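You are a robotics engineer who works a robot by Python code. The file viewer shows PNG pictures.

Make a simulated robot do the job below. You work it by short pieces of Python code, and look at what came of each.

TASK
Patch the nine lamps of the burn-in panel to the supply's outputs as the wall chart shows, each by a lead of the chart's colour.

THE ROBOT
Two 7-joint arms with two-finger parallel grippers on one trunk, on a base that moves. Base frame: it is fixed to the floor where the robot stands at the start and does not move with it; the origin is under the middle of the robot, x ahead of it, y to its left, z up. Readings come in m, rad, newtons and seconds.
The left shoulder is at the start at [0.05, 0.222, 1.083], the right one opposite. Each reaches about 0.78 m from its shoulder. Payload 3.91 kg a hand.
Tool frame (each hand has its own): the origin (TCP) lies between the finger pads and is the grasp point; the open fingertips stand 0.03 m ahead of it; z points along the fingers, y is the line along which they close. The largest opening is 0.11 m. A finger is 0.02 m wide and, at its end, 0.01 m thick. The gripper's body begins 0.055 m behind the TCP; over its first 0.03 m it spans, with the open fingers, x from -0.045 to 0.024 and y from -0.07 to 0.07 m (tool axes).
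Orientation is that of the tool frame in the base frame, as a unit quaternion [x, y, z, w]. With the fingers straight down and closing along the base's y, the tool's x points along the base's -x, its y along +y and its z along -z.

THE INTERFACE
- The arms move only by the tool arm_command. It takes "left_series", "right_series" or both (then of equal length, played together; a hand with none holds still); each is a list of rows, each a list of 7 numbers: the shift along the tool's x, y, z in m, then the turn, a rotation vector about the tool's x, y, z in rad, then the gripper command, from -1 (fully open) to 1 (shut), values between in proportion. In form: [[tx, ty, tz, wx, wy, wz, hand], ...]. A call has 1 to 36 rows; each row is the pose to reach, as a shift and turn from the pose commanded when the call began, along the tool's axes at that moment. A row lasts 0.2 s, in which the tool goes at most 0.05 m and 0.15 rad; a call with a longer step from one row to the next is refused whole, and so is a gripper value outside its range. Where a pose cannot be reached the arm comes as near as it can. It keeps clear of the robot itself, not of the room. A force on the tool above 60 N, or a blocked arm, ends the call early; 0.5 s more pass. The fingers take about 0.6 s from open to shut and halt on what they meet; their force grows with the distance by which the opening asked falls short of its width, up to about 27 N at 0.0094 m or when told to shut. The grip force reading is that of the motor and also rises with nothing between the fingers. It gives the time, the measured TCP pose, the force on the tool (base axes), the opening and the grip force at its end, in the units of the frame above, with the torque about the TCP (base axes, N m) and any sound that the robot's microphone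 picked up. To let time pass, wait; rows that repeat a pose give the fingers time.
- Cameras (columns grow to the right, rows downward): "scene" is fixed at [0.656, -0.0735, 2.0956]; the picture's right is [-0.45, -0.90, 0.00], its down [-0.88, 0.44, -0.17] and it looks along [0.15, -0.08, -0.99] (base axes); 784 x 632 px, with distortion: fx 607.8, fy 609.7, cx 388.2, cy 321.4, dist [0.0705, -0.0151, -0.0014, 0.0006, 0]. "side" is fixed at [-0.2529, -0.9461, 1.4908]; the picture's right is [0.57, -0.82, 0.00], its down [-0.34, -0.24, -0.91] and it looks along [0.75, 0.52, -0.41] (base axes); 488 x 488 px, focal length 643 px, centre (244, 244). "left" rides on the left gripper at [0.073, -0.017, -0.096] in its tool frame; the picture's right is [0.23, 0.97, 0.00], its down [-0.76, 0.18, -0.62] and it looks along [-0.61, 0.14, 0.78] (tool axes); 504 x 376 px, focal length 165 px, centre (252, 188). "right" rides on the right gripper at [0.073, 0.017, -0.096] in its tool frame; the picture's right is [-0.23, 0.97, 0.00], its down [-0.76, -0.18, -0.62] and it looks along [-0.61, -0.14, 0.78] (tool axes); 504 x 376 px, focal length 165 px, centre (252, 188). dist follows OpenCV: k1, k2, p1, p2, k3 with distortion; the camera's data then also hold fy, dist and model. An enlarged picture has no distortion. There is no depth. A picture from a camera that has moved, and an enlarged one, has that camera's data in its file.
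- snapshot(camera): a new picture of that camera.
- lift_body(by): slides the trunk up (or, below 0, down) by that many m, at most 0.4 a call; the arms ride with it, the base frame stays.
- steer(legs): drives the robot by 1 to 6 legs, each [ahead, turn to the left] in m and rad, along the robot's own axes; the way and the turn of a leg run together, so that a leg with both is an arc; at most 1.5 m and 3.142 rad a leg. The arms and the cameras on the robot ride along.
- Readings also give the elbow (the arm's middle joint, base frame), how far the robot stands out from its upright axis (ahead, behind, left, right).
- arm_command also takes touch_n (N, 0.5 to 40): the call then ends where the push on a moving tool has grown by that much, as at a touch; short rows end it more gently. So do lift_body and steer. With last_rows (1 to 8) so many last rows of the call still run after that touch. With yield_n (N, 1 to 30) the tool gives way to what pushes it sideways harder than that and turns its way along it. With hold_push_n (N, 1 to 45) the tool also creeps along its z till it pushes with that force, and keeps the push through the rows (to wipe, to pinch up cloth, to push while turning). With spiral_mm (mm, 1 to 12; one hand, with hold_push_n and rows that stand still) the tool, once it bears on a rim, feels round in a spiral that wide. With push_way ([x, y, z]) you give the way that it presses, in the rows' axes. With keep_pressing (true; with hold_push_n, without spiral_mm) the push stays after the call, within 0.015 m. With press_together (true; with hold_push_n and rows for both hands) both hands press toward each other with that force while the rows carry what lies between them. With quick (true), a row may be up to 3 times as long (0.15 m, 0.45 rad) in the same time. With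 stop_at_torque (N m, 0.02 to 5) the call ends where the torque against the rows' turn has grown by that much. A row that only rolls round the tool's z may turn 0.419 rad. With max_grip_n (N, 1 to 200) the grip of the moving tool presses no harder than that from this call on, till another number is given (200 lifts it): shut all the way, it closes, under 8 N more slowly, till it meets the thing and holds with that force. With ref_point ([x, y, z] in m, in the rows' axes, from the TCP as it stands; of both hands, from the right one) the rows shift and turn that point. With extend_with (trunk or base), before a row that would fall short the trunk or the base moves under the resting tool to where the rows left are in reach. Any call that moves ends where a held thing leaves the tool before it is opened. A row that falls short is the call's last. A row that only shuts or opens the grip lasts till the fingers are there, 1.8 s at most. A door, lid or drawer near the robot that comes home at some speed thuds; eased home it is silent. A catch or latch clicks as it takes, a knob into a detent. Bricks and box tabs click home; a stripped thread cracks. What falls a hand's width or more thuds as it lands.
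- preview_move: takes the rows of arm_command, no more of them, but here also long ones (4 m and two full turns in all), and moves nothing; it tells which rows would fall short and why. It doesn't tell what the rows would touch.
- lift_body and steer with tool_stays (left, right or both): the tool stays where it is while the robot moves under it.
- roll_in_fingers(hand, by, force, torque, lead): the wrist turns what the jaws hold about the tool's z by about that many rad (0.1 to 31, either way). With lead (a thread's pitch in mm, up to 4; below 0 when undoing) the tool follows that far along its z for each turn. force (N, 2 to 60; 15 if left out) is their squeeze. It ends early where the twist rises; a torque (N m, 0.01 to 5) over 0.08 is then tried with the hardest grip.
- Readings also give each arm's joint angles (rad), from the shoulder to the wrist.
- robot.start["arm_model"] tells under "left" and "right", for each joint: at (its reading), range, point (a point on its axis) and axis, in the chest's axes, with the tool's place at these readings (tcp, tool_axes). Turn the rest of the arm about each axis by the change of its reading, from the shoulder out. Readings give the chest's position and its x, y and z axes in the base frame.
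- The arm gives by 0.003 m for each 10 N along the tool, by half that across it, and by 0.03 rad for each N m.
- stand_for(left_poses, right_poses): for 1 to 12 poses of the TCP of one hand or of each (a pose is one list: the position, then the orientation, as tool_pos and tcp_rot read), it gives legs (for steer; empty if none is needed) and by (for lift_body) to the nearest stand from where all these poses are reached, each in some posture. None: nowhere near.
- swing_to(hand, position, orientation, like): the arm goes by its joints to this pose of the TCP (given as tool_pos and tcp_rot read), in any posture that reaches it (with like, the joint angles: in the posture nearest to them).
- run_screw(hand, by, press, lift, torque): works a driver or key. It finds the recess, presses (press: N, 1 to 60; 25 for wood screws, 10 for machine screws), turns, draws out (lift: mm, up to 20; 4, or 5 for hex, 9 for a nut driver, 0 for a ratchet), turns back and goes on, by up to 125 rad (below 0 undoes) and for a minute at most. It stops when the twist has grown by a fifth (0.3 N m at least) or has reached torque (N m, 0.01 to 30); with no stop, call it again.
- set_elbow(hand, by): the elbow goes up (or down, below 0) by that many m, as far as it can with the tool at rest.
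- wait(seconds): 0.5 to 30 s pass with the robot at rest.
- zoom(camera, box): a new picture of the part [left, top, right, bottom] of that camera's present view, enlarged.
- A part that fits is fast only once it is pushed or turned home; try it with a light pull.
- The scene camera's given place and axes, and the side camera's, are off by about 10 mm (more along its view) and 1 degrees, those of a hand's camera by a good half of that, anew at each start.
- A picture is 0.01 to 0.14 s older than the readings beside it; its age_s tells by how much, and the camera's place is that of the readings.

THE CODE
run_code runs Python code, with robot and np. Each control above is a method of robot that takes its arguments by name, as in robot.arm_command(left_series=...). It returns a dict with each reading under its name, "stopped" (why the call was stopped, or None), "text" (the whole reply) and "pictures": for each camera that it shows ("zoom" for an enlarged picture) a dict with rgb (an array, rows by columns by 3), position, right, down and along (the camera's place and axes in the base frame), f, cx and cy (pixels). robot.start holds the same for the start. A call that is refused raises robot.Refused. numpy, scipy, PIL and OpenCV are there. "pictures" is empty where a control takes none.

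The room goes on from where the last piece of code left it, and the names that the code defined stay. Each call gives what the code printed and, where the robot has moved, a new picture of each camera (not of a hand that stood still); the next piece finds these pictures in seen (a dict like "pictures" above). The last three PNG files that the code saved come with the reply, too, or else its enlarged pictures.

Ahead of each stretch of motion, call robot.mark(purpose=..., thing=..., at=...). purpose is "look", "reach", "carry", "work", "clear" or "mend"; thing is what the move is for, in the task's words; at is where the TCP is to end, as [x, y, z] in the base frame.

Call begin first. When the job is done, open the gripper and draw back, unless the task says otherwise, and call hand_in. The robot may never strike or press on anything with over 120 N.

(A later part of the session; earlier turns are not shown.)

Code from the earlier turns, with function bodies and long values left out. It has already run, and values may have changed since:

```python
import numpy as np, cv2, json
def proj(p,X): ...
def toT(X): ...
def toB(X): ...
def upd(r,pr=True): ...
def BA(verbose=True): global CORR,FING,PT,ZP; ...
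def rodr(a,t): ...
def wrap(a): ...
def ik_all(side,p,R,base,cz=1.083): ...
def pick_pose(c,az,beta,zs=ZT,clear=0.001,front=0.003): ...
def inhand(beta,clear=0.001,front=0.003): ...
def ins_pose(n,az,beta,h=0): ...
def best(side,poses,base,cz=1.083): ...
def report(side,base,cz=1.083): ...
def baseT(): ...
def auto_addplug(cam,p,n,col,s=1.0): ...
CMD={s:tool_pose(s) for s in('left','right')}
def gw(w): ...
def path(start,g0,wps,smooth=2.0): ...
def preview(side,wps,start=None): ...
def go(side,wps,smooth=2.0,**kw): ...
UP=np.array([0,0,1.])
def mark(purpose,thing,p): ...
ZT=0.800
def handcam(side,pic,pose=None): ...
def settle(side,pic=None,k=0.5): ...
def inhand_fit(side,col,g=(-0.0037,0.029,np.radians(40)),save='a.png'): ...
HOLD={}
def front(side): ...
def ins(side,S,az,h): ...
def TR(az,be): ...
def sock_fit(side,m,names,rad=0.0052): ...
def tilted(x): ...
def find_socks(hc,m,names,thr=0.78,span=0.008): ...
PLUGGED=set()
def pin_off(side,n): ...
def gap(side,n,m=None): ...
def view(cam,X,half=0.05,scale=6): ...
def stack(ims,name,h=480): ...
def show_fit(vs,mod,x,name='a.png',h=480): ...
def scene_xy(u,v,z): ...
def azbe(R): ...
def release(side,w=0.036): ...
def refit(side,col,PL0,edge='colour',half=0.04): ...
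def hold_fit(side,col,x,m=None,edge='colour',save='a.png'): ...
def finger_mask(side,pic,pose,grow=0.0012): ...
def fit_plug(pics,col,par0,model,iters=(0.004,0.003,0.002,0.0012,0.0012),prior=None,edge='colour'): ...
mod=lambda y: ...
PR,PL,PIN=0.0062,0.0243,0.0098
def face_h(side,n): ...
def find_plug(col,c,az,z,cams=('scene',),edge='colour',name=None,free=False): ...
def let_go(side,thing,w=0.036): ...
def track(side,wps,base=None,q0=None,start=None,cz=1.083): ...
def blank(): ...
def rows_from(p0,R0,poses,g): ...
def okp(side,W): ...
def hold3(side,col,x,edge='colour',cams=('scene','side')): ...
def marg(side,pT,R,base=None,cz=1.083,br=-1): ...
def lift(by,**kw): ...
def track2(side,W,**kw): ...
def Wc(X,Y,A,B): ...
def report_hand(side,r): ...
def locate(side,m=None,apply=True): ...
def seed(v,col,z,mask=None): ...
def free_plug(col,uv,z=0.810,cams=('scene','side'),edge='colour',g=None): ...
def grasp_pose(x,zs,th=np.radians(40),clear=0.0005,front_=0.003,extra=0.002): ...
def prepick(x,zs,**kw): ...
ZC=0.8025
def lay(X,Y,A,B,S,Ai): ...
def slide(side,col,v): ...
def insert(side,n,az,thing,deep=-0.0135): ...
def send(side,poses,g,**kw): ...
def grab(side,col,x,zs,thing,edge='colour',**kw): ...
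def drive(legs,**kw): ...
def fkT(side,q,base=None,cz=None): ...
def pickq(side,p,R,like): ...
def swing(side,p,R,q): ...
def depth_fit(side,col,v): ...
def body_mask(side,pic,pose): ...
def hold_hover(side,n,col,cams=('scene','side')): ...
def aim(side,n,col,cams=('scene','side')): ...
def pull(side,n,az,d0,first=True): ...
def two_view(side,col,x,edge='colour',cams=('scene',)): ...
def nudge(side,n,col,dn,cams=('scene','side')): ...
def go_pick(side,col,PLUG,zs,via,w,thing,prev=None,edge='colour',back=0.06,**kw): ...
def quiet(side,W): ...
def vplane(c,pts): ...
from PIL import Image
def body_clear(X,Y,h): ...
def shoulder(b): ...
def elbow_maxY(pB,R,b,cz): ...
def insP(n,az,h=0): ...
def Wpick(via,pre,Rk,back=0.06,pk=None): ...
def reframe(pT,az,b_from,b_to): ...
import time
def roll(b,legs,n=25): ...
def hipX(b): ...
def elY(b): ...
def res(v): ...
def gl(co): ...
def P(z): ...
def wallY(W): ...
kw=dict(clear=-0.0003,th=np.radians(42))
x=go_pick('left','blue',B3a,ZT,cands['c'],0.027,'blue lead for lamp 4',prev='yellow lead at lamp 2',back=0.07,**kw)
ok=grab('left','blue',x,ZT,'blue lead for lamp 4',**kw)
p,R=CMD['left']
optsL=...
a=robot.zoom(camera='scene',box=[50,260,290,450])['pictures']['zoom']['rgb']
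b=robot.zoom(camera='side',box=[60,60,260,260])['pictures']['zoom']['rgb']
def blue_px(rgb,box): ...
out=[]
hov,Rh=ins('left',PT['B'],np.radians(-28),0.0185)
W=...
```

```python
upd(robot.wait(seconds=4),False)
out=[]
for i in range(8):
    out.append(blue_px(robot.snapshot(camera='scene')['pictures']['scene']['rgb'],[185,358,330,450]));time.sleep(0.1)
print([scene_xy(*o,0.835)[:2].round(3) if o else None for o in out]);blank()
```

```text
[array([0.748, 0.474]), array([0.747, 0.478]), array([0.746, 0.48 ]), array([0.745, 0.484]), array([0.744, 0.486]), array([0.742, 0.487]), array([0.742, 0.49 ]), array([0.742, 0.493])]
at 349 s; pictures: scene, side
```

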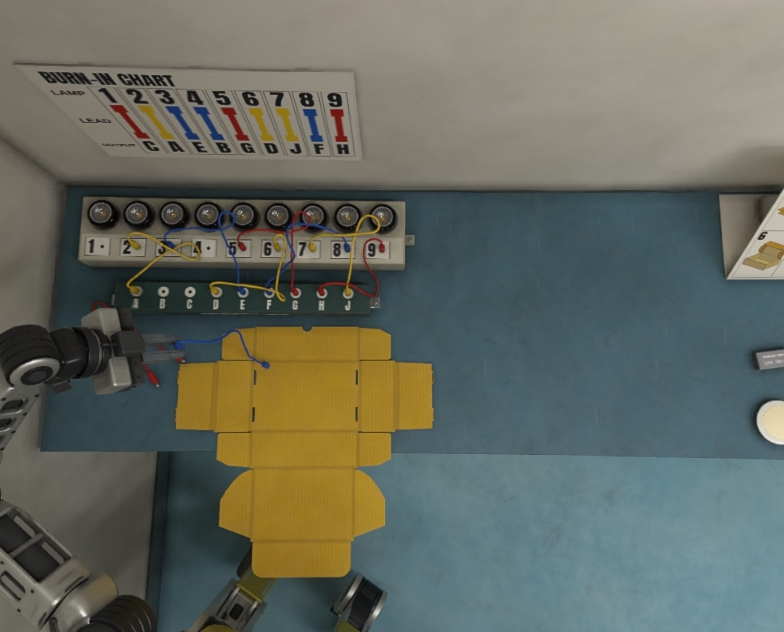

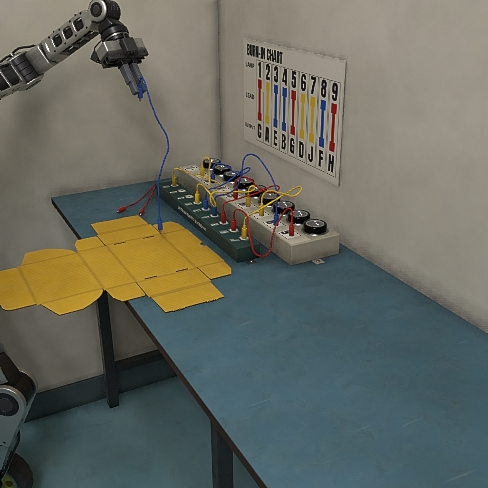

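```python
W=[(toB([0.705,0.545,1.12]),TR(106,-35),None,0.5),(toB([0.78,0.63,1.01]),TR(130,-40),None,0.8),(hov+0.035*UP,Rh,None,0.8),(hov,Rh,None,0.4)]
if okp('left',W):
    mark('carry','blue lead to output B',hov);r=go('left',W)
    if not r.get('stopped'):
        settle('left',k=0.7);m,obs=aim('left','B','blue')
        a=robot.zoom(camera='scene',box=[90,230,330,420])['pictures']['zoom']['rgb'];b=robot.zoom(camera='side',box=[115,135,245,265])['pictures']['zoom']['rgb']
        stack([a,b],'b.png',520)
```

```text
16 rows; step 1 : every row is in reach
left t 355.1 tcpT [0.881  0.7219 0.8924] err [ 2.8 -0.   0.7] F [-0.4 -0.2  0.5] w 0.0109 q [ 1.28  1.5  -1.82  1.25  2.09 -0.35 -0.47] elbow [0.52 0.84 1.17] 
locate 14BC res 0.3 dp mm [-0.9  0.1 -1.7]
hover fit mm [ 0.4 -1.1  0.3] dtilt -0.4 n -22.1 {'n': [42, 30, 41], 'inl': 102, 'med': 0.11}
tip - socket mm [ 2.  -0.7  7. ] axis [ 0.0026 -0.0073 -1.    ]
at 355 s; pictures: scene, left, side, a.png, b.png
```

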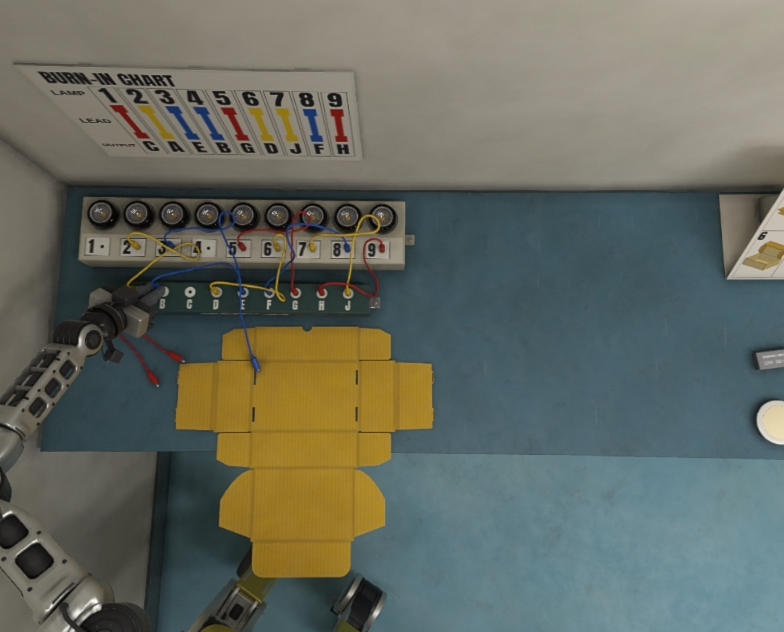

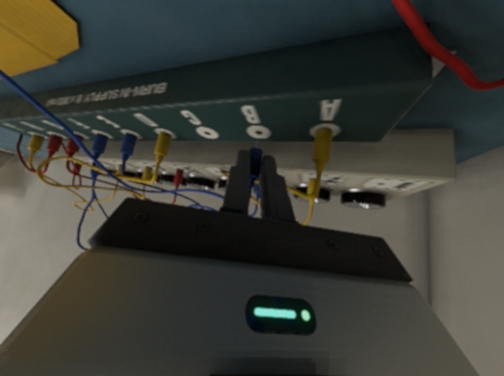

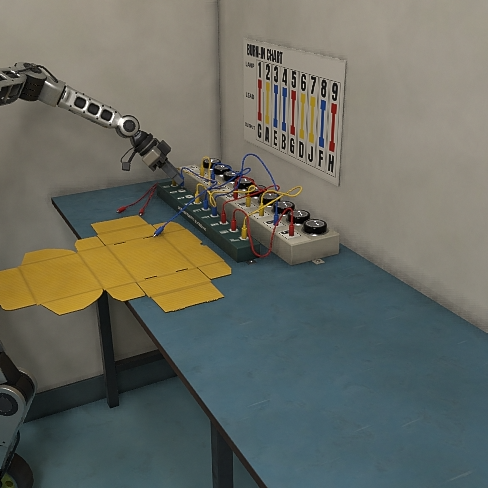

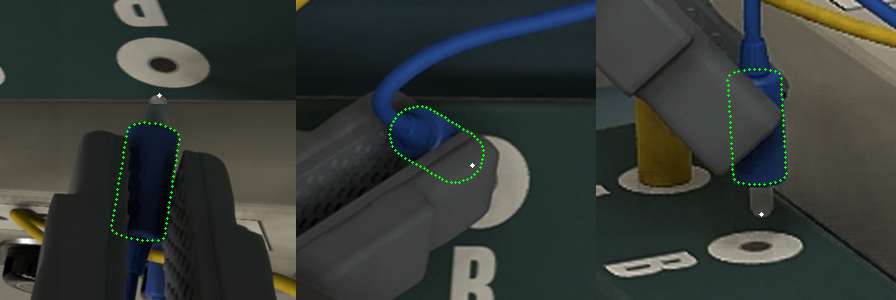

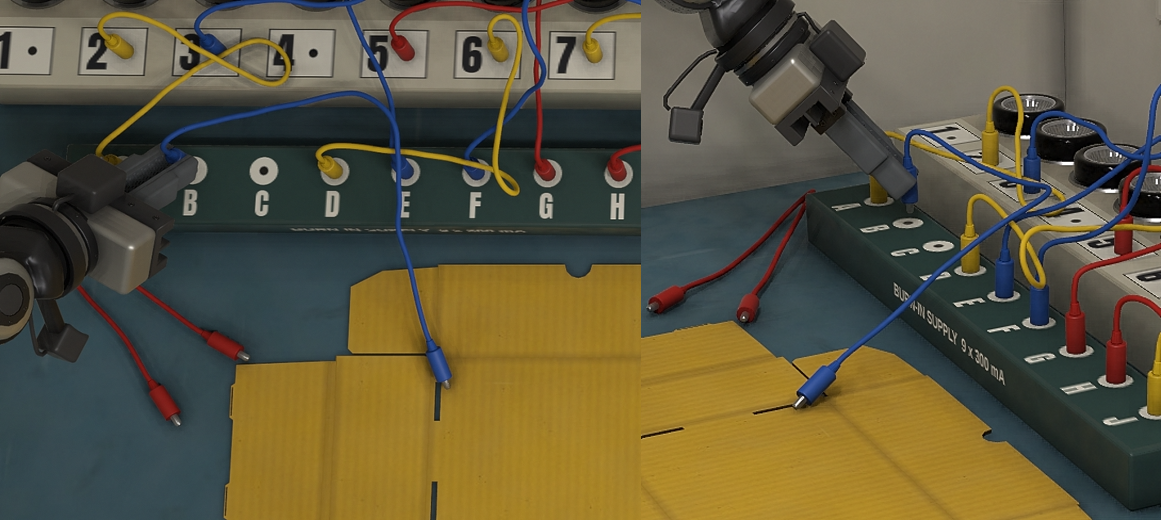

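```python
ok=insert('left','B',np.radians(-28),'blue lead in output B');print(ok)
if ok: F=free_plug('blue',(255,365),z=0.814)
```

```text
left t 356.6 tcpT [0.8786 0.7222 0.8792] err [ 1.2 -0.2  3.4] F [-1.1 -0.9  5. ] w 0.0109 q [ 1.24  1.48 -1.82  1.24  2.13 -0.31 -0.51] elbow [0.53 0.84 1.17] 
face at 5.6
left t 358.1 tcpT [0.8785 0.7227 0.8726] err [ 1.2  0.4 12.3] F [-5.3  0.2 21.7] w 0.0114 q [ 1.19  1.47 -1.8   1.22  2.24 -0.28 -0.6 ] elbow [0.53 0.83 1.16] ['heard: snap']
locate 1C res 0.2 dp mm [-1.1 -0.7  0.1]
face - socket mm [ 0.8 -0.5 -0.6]
left t 359.4 tcpT [0.8787 0.722  0.8752] err [ 1.3 -0.3 -0.5] F [ 4.3 -1.3 -5.2] w 0.0115 q [ 1.23  1.48 -1.81  1.24  2.13 -0.31 -0.51] elbow [0.53 0.84 1.17] 
locate C res 0.2 dp mm [-0.6 -0.2 -1.9]
face - socket mm [ 0.7 -0.5 -0.5]
HOLDS
True
plug [0.7452 0.521  0.8143] [-160.8112   24.4131] {'n': [71, 62], 'inl': 97, 'med': 0.12}
at 359 s; pictures: scene, left, side, a.png
```

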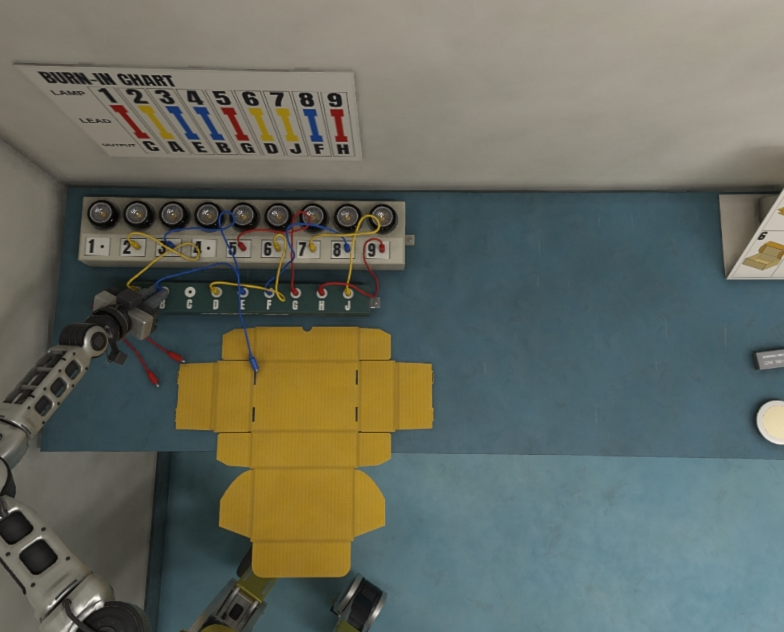

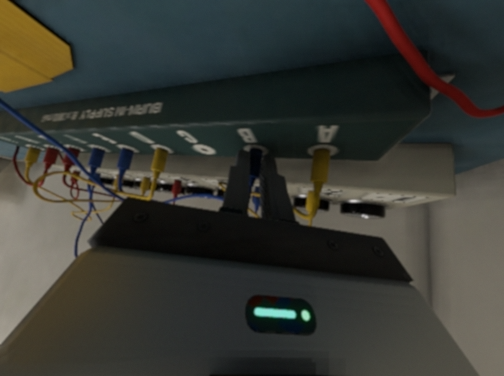

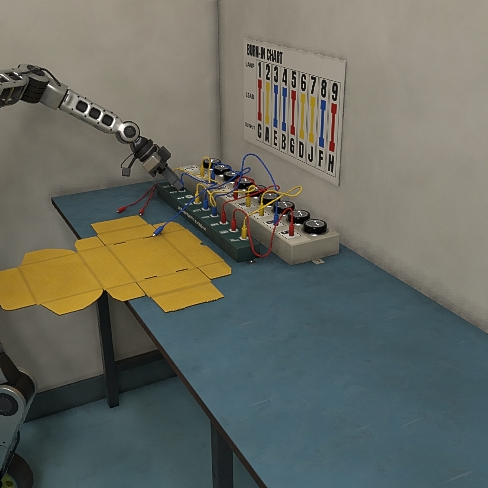

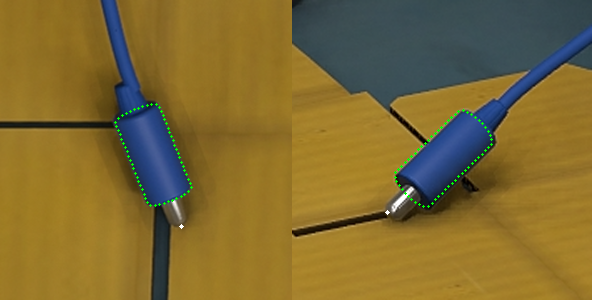

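```python
blank();kw=dict(clear=0.0008)
pre,Rk=prepick(F,ZC,**kw);pk=grasp_pose(F,ZC,**kw)[0];print(toT(pk),azbe(Rk),elbow_maxY(pk,Rk,baseT(),1.187))
cands={'a':[([0.79,0.68,0.98],TR(165,-20)),([0.755,0.57,0.95],TR(190,10))],
       'b':[([0.80,0.68,0.97],TR(160,-25)),([0.76,0.58,0.95],TR(180,5))],
       'c':[([0.78,0.65,0.97],TR(175,-10))]}
for k,via in cands.items():
    W=Wpick(via,pre,Rk,pk=pk,back=0.05);print(k,quiet('left',W),wallY(W));track2('left',W)
```

```text
[0.7553 0.5245 0.8398] (np.float64(199.18878144083965), np.float64(25.586943893244445)) (np.float64(0.5390780506365381), np.float64(0.7008494778562566))
a (True, 18, 'h') 0.879
cost 1003.2 min margin 0.25 end q [ 0.96  0.87 -1.06  0.96  1.61 -1.63  0.93] elbow [0.59 0.7  1.08]
b (True, 18, 'h') 0.878
cost 1002.7 min margin 0.36 end q [ 1.07  0.9  -1.31  0.96  1.76 -1.55  0.92] elbow [0.6 0.7 1.1]
c (True, 18, 'h') 0.877
cost 1003.5 min margin 0.22 end q [ 0.91  0.84 -0.95  0.96  1.53 -1.67  0.93] elbow [0.59 0.7  1.07]
at 359 s; pictures: scene, side
```

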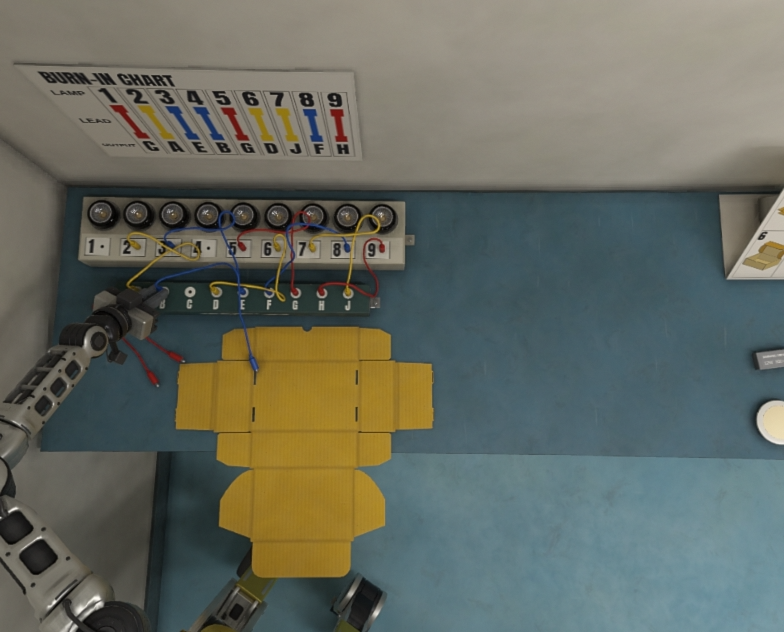

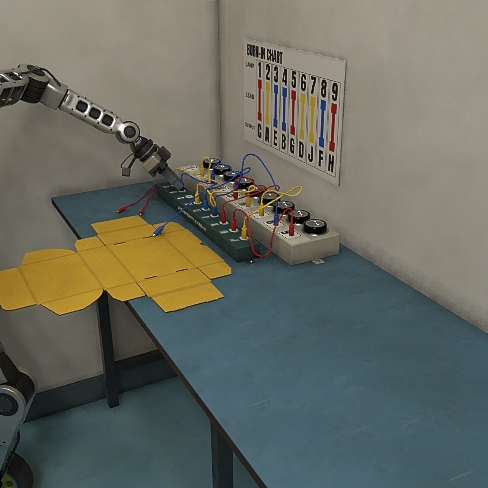

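```python
x=go_pick('left','blue',F,ZC,cands['b'],0.030,"blue lead's other plug",prev='blue lead at output B',back=0.045,**kw);print(x)
if x is not None: F2=find_plug('blue',x[:2],x[3],x[2],('left','side'),'colour','b.png',free=True)
```

```text
16 rows; step 1 : every row is in reach
18 rows; step 1 : every row is in reach
left t 360.1 tcpT [0.877  0.7227 0.8755] err [-0.4  0.4  1.6] F [ 0.3  0.3 -0.6] w 0.0273 q [ 1.23  1.48 -1.81  1.24  2.13 -0.31 -0.5 ] elbow [0.52 0.84 1.17] 
left t 363.7 tcpT [0.7606 0.5247 0.8693] err [ 1.2 -1.3  0.5] F [-0.7 -1.   0.2] w 0.0306 q [ 1.24  0.93 -1.52  0.98  1.89 -1.54  0.92] elbow [0.61 0.7  1.13] 
plug [0.7451 0.5213 0.8143] [-164.1664   24.4131] moved mm [-0.1  0.3] {'n': [70], 'inl': 64, 'med': 0.14}
[ 0.7451  0.5213  0.8143 -2.8652  0.4261]
plug [0.7451 0.5213 0.8137] [-164.0943   25.0453] {'n': [72, 54], 'inl': 88, 'med': 0.1}
at 364 s; pictures: scene, left, side, a.png, b.png
```

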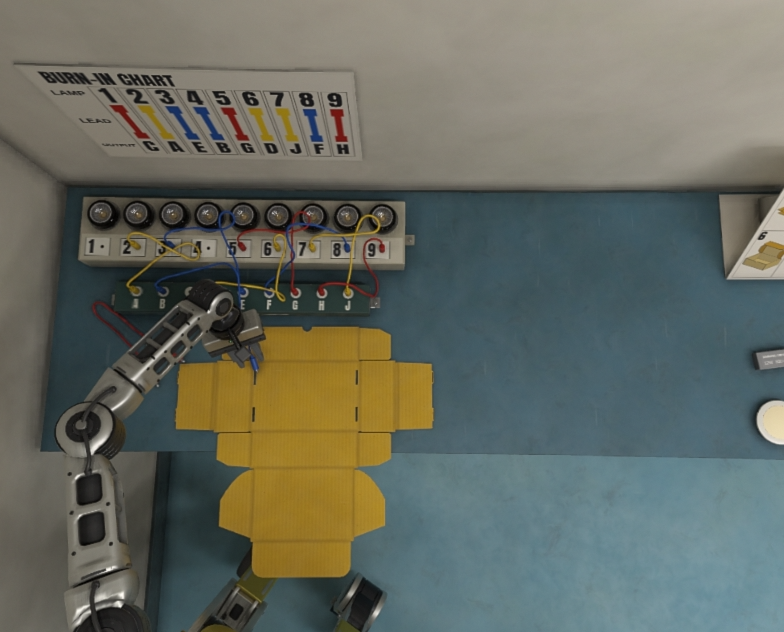

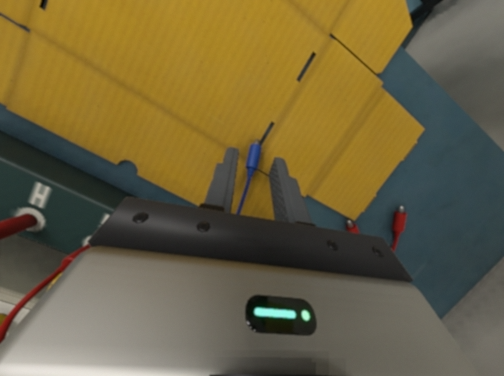

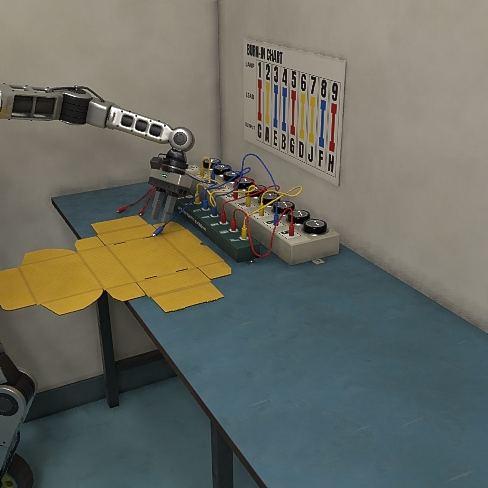

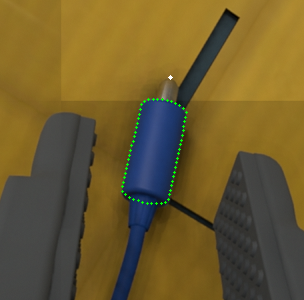

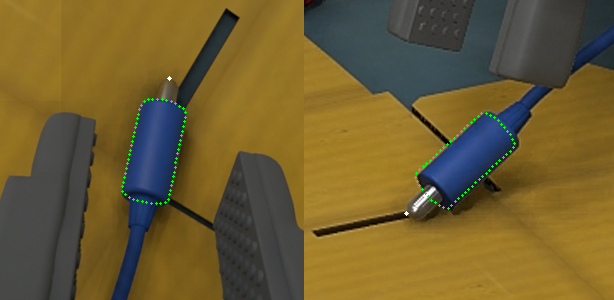

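```python
ok=grab('left','blue',F2,ZC,"blue lead's other plug",**kw);print(ok)
a=robot.zoom(camera='scene',box=[140,200,280,310])['pictures']['zoom']['rgb'];b=robot.zoom(camera='side',box=[185,140,265,220])['pictures']['zoom']['rgb']
stack([a,b],'b.png',520)
```

```text
left t 365.3 tcpT [0.7542 0.5253 0.8386] err [-0.9  1.1 -0.6] F [0.2 1.1 0.5] w 0.0118 q [ 1.18  0.89 -1.52  0.94  1.87 -1.5   0.85] elbow [0.6  0.69 1.11] 
hold [-0.0012  0.      0.0273] 40.8 shift mm [ 0.3  0.1 -0.2] dtilt 0.6 {'n': [43, 15, 15], 'inl': 66, 'med': 0.11}
True
at 365 s; pictures: scene, left, side, a.png, b.png
```

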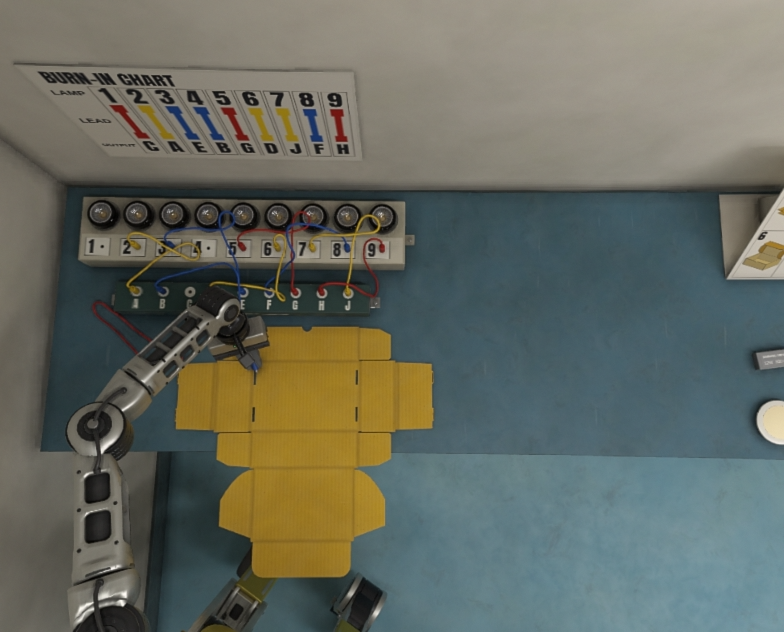

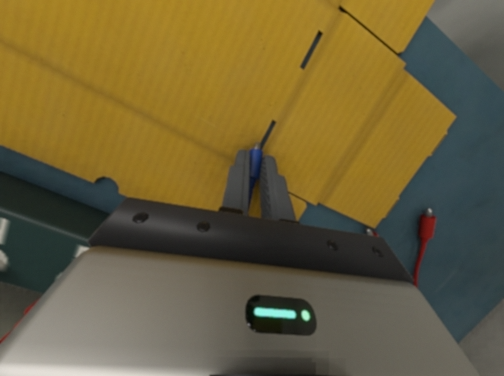

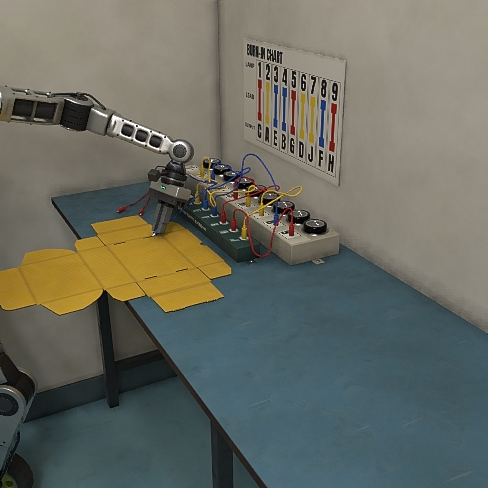

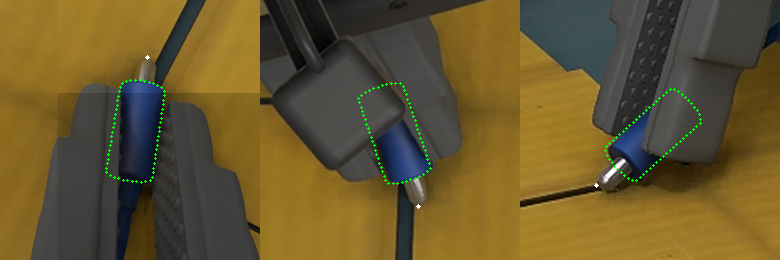

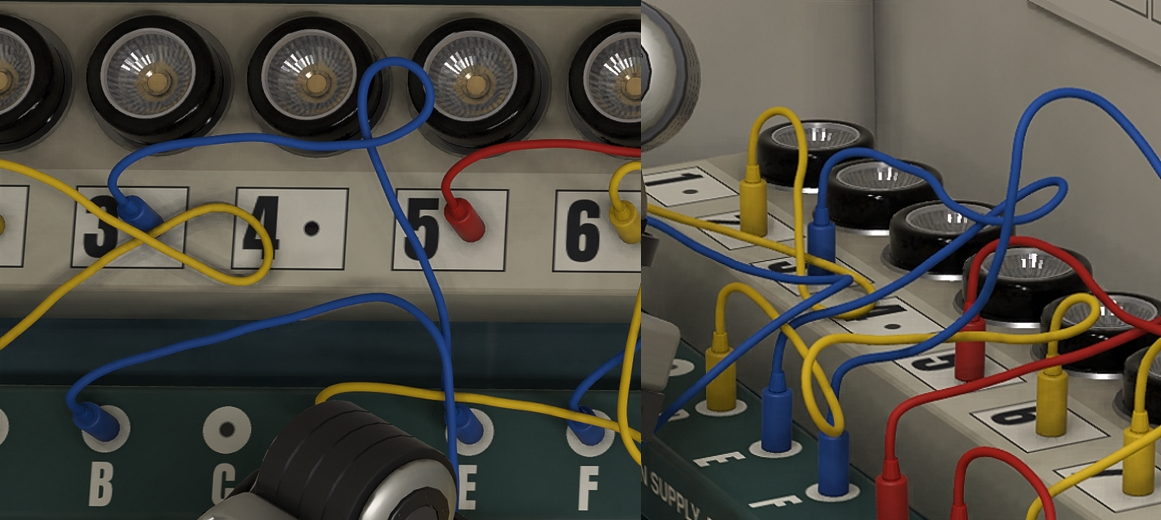

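```python
az=3;p,R=CMD['left'];hov,Rh=ins('left',PT['4'],np.radians(az),0.019)
W=[(p+0.06*UP,R,None,0.6),(toB([0.79,0.56,0.99]),TR(190,0),None,0.9),(toB([0.88,0.60,1.01]),TR(184,-32),None,0.9),(hov-0.04*Rh[:,2]+0.015*UP,Rh,None,0.8),(hov,Rh,None,0.4)]
print(wallY(W))
if okp('left',W) and okp('left',W+[(*ins('left',PT['4'],np.radians(az),-0.0135),None,0.3)]):
    mark('carry','blue lead to lamp 4',hov);r=go('left',W)
    if not r.get('stopped'):
        settle('left',k=0.7);m,obs=aim('left','4','blue')
        a=robot.zoom(camera='scene',box=[110,190,310,340])['pictures']['zoom']['rgb'];b=robot.zoom(camera='side',box=[160,130,270,240])['pictures']['zoom']['rgb']
        stack([a,b],'b.png',520)
```

```text
0.789
17 rows; step 1 : every row is in reach
19 rows; step 1 : every row is in reach
left t 369.0 tcpT [0.9657 0.6171 0.9029] err [-3.4  0.8 -2.9] F [-0.4 -0.1  0.2] w 0.0118 q [ 1.27  1.04 -1.59  0.97  1.03 -0.72  0.92] elbow [0.6  0.73 1.14] 
locate 14C res 0.3 dp mm [-1.  -0.1  0.4]
hover fit mm [-0.1 -0.5  0.2] dtilt 0.4 n -19.2 {'n': [40, 16, 5], 'inl': 52, 'med': 0.07}
tip - socket mm [-3.2  0.5  7.5] axis [-0.0101 -0.0017 -0.9999]
at 369 s; pictures: scene, left, side, a.png, b.png
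```

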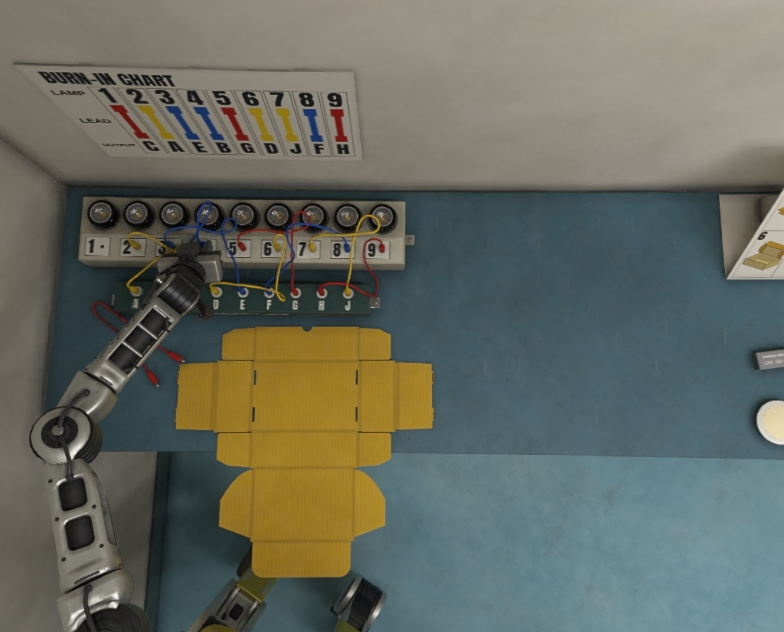

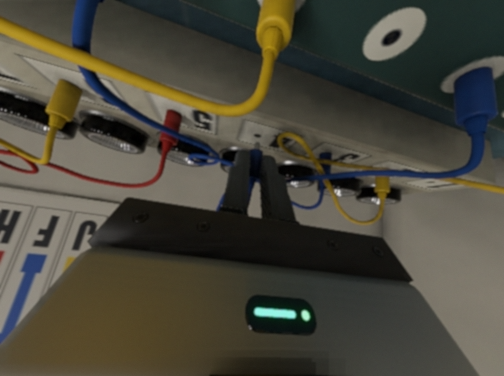

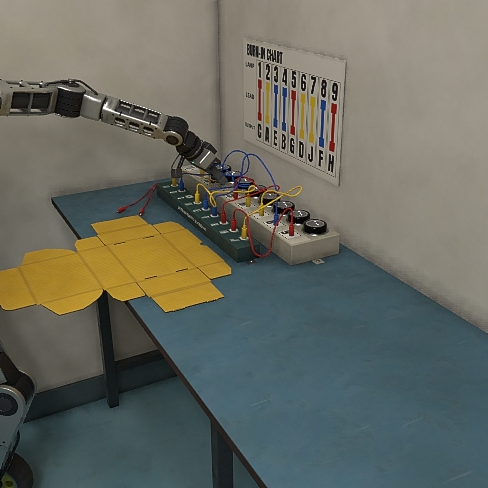

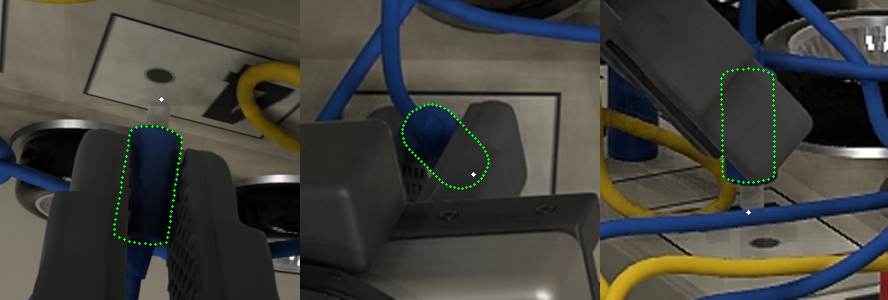

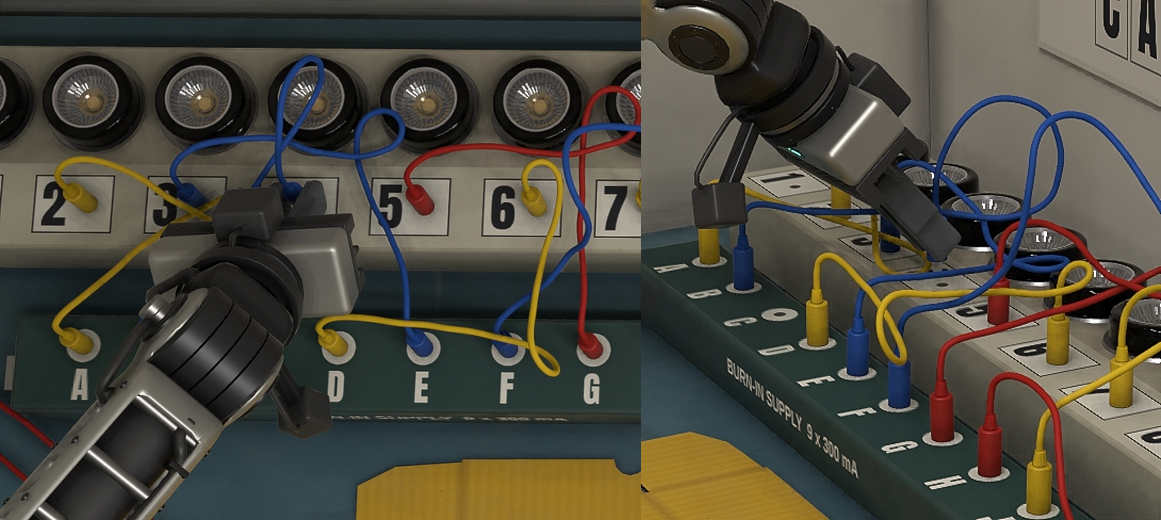

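```python
nudge('left','4','blue',-0.0005)
ok=insert('left','4',np.radians(az),'blue lead in lamp 4');print(ok)
```

```text
slide mm [0.2 0.3] {'n': [40], 'inl': 34, 'med': 0.09}
tip - socket mm [-2.7  0.5  7.3] axis [-0.0101 -0.0017 -0.9999]
left t 370.5 tcpT [0.971  0.6172 0.8953] err [3.1 1.  6.5] F [-2.8  1.6  8.8] w 0.0118 q [ 1.24  1.   -1.59  0.92  1.01 -0.68  0.93] elbow [0.6  0.72 1.13] 
face at 8.6
NOT ENTERED
False
at 371 s; pictures: scene, left, side, a.png
```

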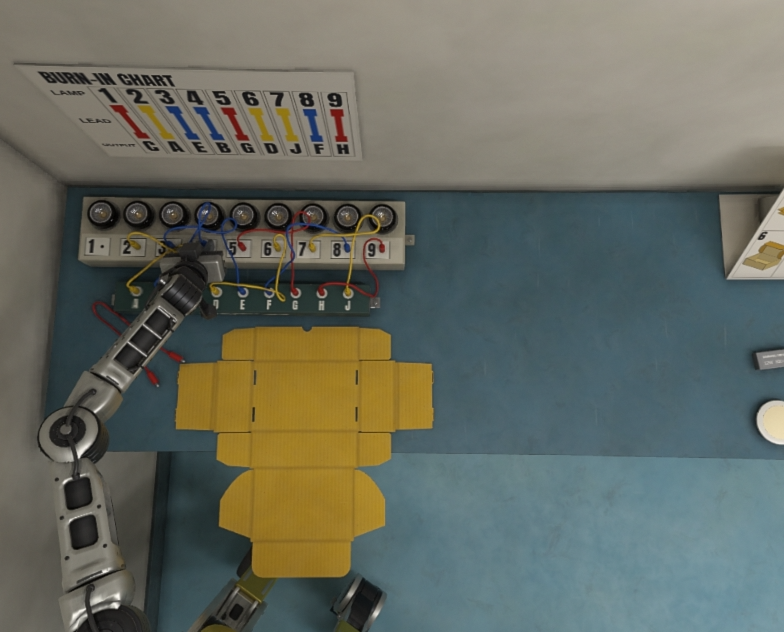

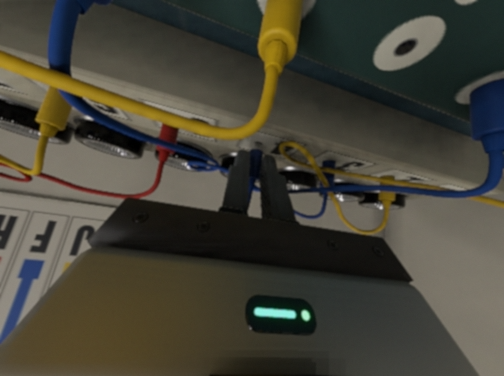

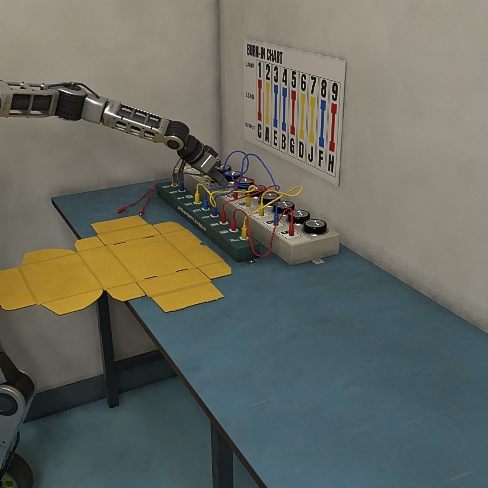

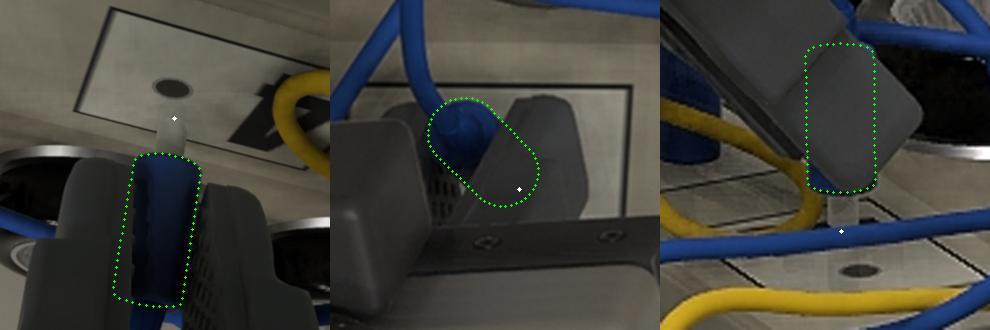

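```python
vs=[view(k,PT['4']+0.006*UP,0.018) for k in('left','side')]
ims=[]
for v_ in vs:
    im=Image.fromarray(v_['rgb']).convert('RGB');u,w=proj(v_,PT['4'])
    from PIL import ImageDraw;d_=ImageDraw.Draw(im);d_.ellipse([u-1,w-1,u+1,w+1],fill=(255,0,0));ims.append(np.array(im))
stack(ims,'a.png',500)
```

```text
at 371 s; pictures: a.png
```

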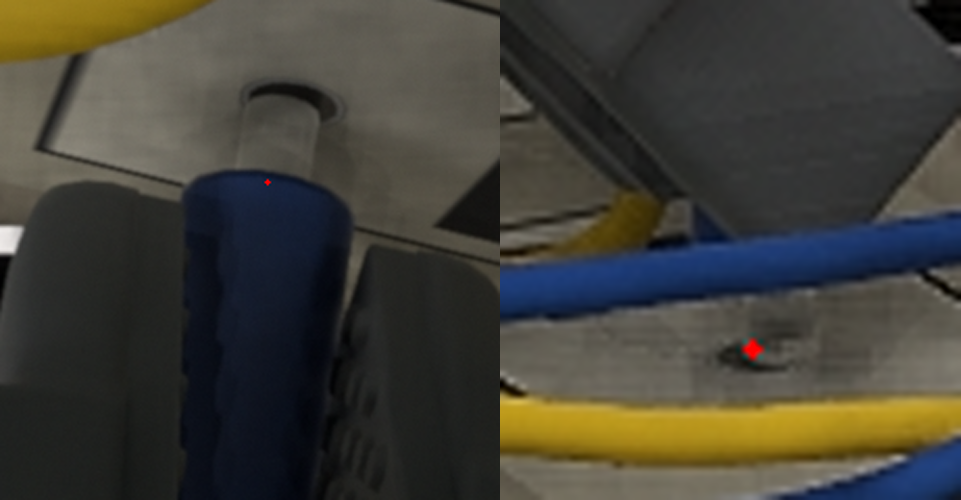

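```python
CMD['left']=(CMD['left'][0]+toB([0.0017,-0.0011,0]),CMD['left'][1])
n='4';a_=np.radians(az);mark('work','blue lead in lamp 4',ins('left',PT[n],a_,0)[0])
r=send('left',[ins('left',PT[n],a_,h) for h in (0.0045,0.003,0.002)],1.0,touch_n=10)
print('face',face_h('left',n))
ims=[view(k,PT['4']+0.008*UP,0.02)['rgb'] for k in('left','side')];stack(ims,'a.png',400)
```

```text
left t 371.4 tcpT [0.9699 0.6171 0.8933] err [1.9 0.8 4.5] F [1.5 1.2 5.5] w 0.0118 q [ 1.24  1.01 -1.59  0.93  1.   -0.67  0.94] elbow [0.6  0.73 1.13] 
face 0.006590095710672483
at 371 s; pictures: scene, side, a.png
```

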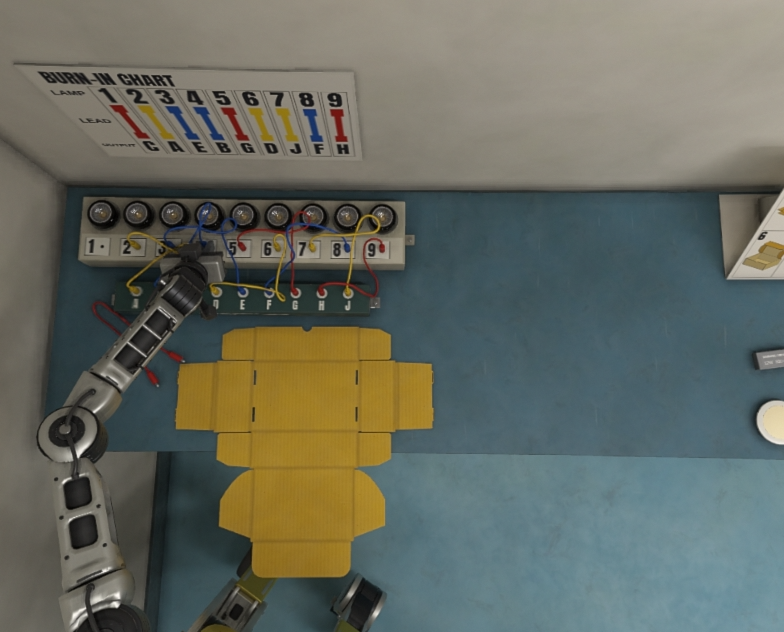

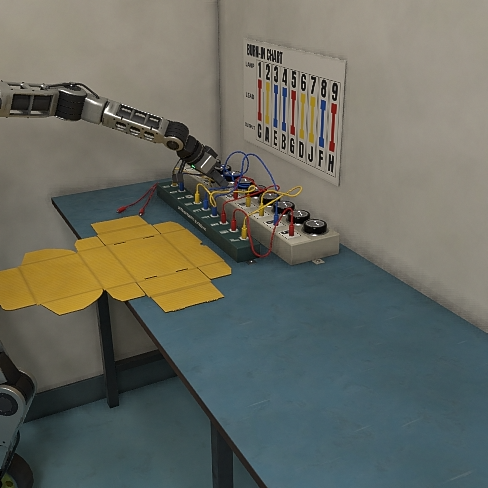

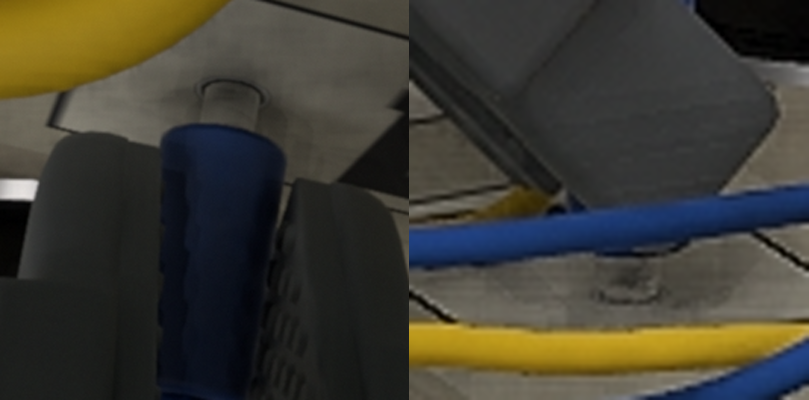

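```python
def press(side,n,az,deep=-0.0135):
    PLUGGED.add(n)
    r=send(side,[ins(side,PT[n],az,h) for h in np.linspace(-0.001,deep,6)],1.0,touch_n=24)
    snap='snap' in r['text'];d0=gap(side,n)
    if not snap or r.get('stopped'): print('CHECK: snap',snap);return False
    return pull(side,n,az,d0)
ok=press('left','4',a_);print(ok)
ims=[view(k,PT['4']+0.008*UP,0.025)['rgb'] for k in('left','side')];stack(ims,'a.png',400)
```

```text
left t 372.7 tcpT [0.9694 0.6159 0.8868] err [ 1.5 -0.3 13.5] F [-5.6  0.8 18.1] w 0.0118 q [ 1.22  1.   -1.58  0.91  1.   -0.65  0.95] elbow [0.6  0.72 1.13] ['heard: snap']
locate C res 0.0 dp mm [-1.   0.  -0.5]
face - socket mm [ 1.1 -0.3 -0.2]
left t 373.4 tcpT [0.9701 0.6161 0.8867] err [ 2.2 -0.2 -2.4] F [ 1.4 -2.8 -5.1] w 0.0118 q [ 1.26  1.01 -1.64  0.92  1.04 -0.66  0.93] elbow [0.6  0.73 1.13] 
locate C res 0.0 dp mm [-0.9  0.  -0.4]
face - socket mm [ 1.3 -0.2 -0.6]
HOLDS
True
at 373 s; pictures: scene, left, side, a.png
```

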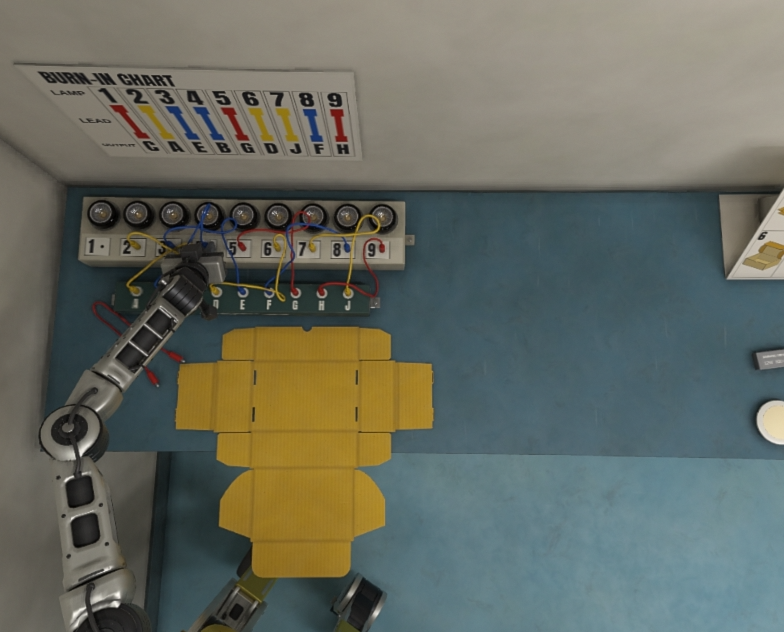

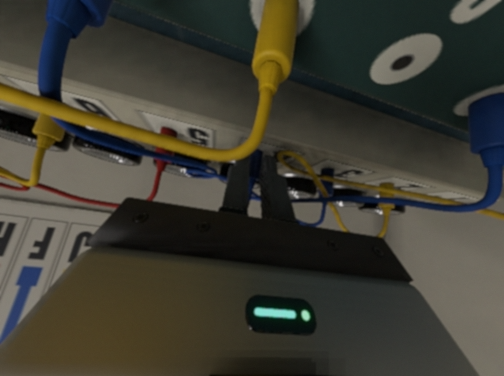

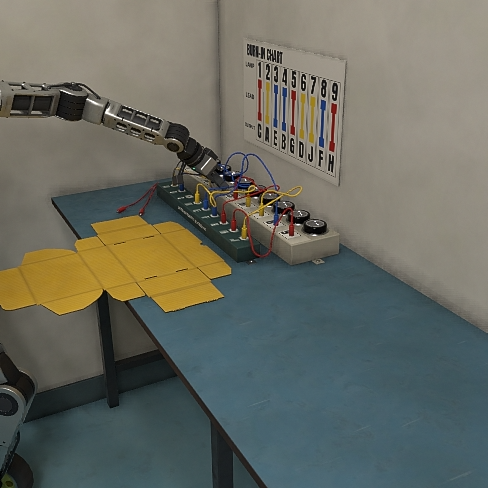

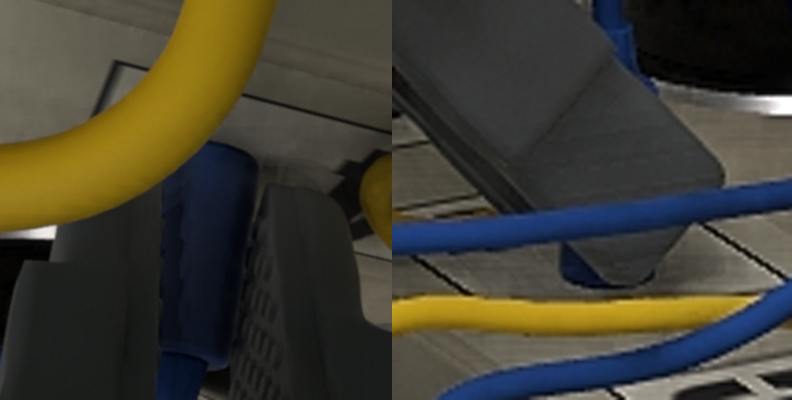

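```python
Rb_=free_plug('red',(174,356),z=ZT+PR);Ra_=free_plug('red',(152,377),z=ZT+PR)
a=robot.zoom(camera='scene',box=[80,290,220,410])['pictures']['zoom']['rgb'];stack([a],'b.png',600)
for nm,F in(('b',Rb_),('a',Ra_)):
  for th in(40,45,50):
    pk,Rk=grasp_pose(F,ZT,th=np.radians(th),clear=-0.0003)
    for cz in(1.187,1.10):
      o,d=ik_all('left',pk,Rk,baseT(),cz);print(nm,th,cz,round(d,3),None if o is None else (o[2].max().round(2),o[0][o[2].argmax()].round(2),o[1][o[2].argmax()].round(2)))
```

```text
plug [0.7612 0.6897 0.8058] [-119.1733    1.4777] {'n': [67, 70], 'inl': 127, 'med': 0.12}
plug [0.7161 0.7352 0.8059] [-144.2761    0.3845] {'n': [66, 51], 'inl': 108, 'med': 0.11}
b 40 1.187 0.602 None
b 40 1.1 0.574 (np.float64(0.3), array([ 1.39,  1.19, -2.17,  0.57, -0.29,  1.7 , -2.34]), array([0.58, 0.77, 1.07]))
b 45 1.187 0.588 None
b 45 1.1 0.561 (np.float64(0.42), array([ 1.46,  1.28, -2.08,  0.74, -0.48,  1.59, -2.25]), array([0.57, 0.79, 1.08]))
b 50 1.187 0.574 (np.float64(0.54), array([ 1.13,  1.14, -1.95,  0.58, -0.43,  1.46, -2.37]), array([0.58, 0.77, 1.12]))
b 50 1.1 0.548 (np.float64(0.49), array([ 1.44,  1.35, -1.93,  0.88, -0.67,  1.52, -2.14]), array([0.56, 0.81, 1.08]))
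a 40 1.187 0.612 None
a 40 1.1 0.583 (np.float64(0.04), array([ 1.37,  1.07, -2.45,  0.38, -0.28,  1.97, -2.8 ]), array([0.59, 0.75, 1.05]))
a 45 1.187 0.595 None
a 45 1.1 0.568 (np.float64(0.2), array([ 1.54,  1.2 , -2.35,  0.65, -0.52,  1.8 , -2.68]), array([0.58, 0.78, 1.08]))
a 50 1.187 0.578 (np.float64(0.34), array([ 1.1 ,  1.11, -1.95,  0.49,  2.52, -1.67,  0.39]), array([0.58, 0.76, 1.11]))
a 50 1.1 0.553 (np.float64(0.29), array([ 1.55,  1.32, -2.14,  0.83,  2.39, -1.72,  0.58]), array([0.56, 0.8 , 1.09]))
at 373 s; pictures: a.png, b.png
```

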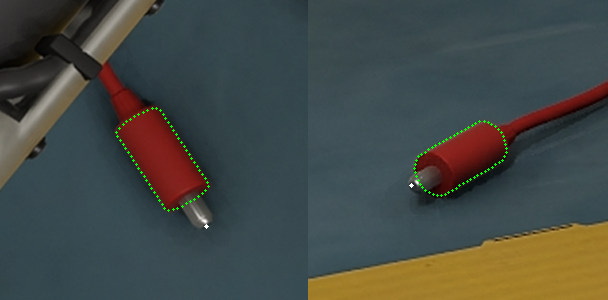

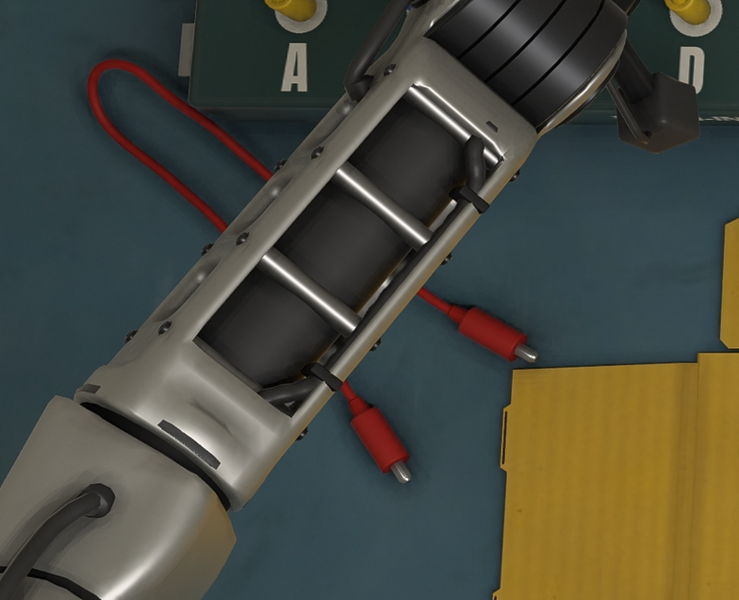

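```python
blank()
print('cover',scene_xy(222,622,0.97).round(3),scene_xy(222,622,0.93).round(3))
Rb_[2]=ZT+PR;Rb_[4]=0;kw=dict(clear=-0.0003,th=np.radians(48))
pre,Rk=prepick(Rb_,ZT,**kw);pk=grasp_pose(Rb_,ZT,**kw)[0];print(toT(pk),azbe(Rk),elbow_maxY(pk,Rk,baseT(),1.107))
p,R=CMD['left'];top=pre+0.085*UP
optsR={'a':[(p-0.07*R[:,2]+0.012*UP,R,None,0.6),(toB([0.83,0.65,1.0]),TR(205,-5),None,1),(top,Rk,None,0.8)],
       'b':[(p-0.07*R[:,2]+0.012*UP,R,None,0.6),(toB([0.82,0.65,0.99]),TR(215,0),None,1),(top,Rk,None,0.8)]}
for k,W in optsR.items(): print(k,quiet('left',W),wallY(W));o=track2('left',W)
sv=HOLD['left'];HOLD['left']=(np.array([0.0015,0,0.029]),np.radians(48))
for n_,az_ in(('C',20),('C',0),('1',-10),('1',0),('1',10)):
    p_,R_=insP(n_,az_,-0.0135);o,d=ik_all('left',p_,R_,baseT(),1.107);print(n_,az_,round(d,3),None if o is None else o[2].max().round(2),np.round(elbow_maxY(p_,R_,baseT(),1.107)[1],3))
HOLD['left']=sv
```

```text
cover [0.284 0.522 0.97 ] [0.273 0.532 0.93 ]
[0.7702 0.7057 0.8287] (np.float64(240.8266583669498), np.float64(41.99999999999999)) (np.float64(0.558847477028134), np.float64(0.8046256683517126))
a (True, 18, 'h') 0.81
cost 0.8 min margin 0.3 end q [ 1.54  1.32 -2.05  0.79  2.56 -1.62  0.96] elbow [0.56 0.8  1.18]
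b (True, 18, 'h') 0.811
cost 0.8 min margin 0.3 end q [ 1.54  1.32 -2.05  0.79  2.56 -1.62  0.96] elbow [0.56 0.8  1.18]
C 20 0.434 0.87 0.808
C 0 0.426 0.86 0.84
1 -10 0.571 1.27 0.808
1 0 0.557 1.33 0.817
1 10 0.549 1.31 0.815
at 373 s; pictures: scene, side
```

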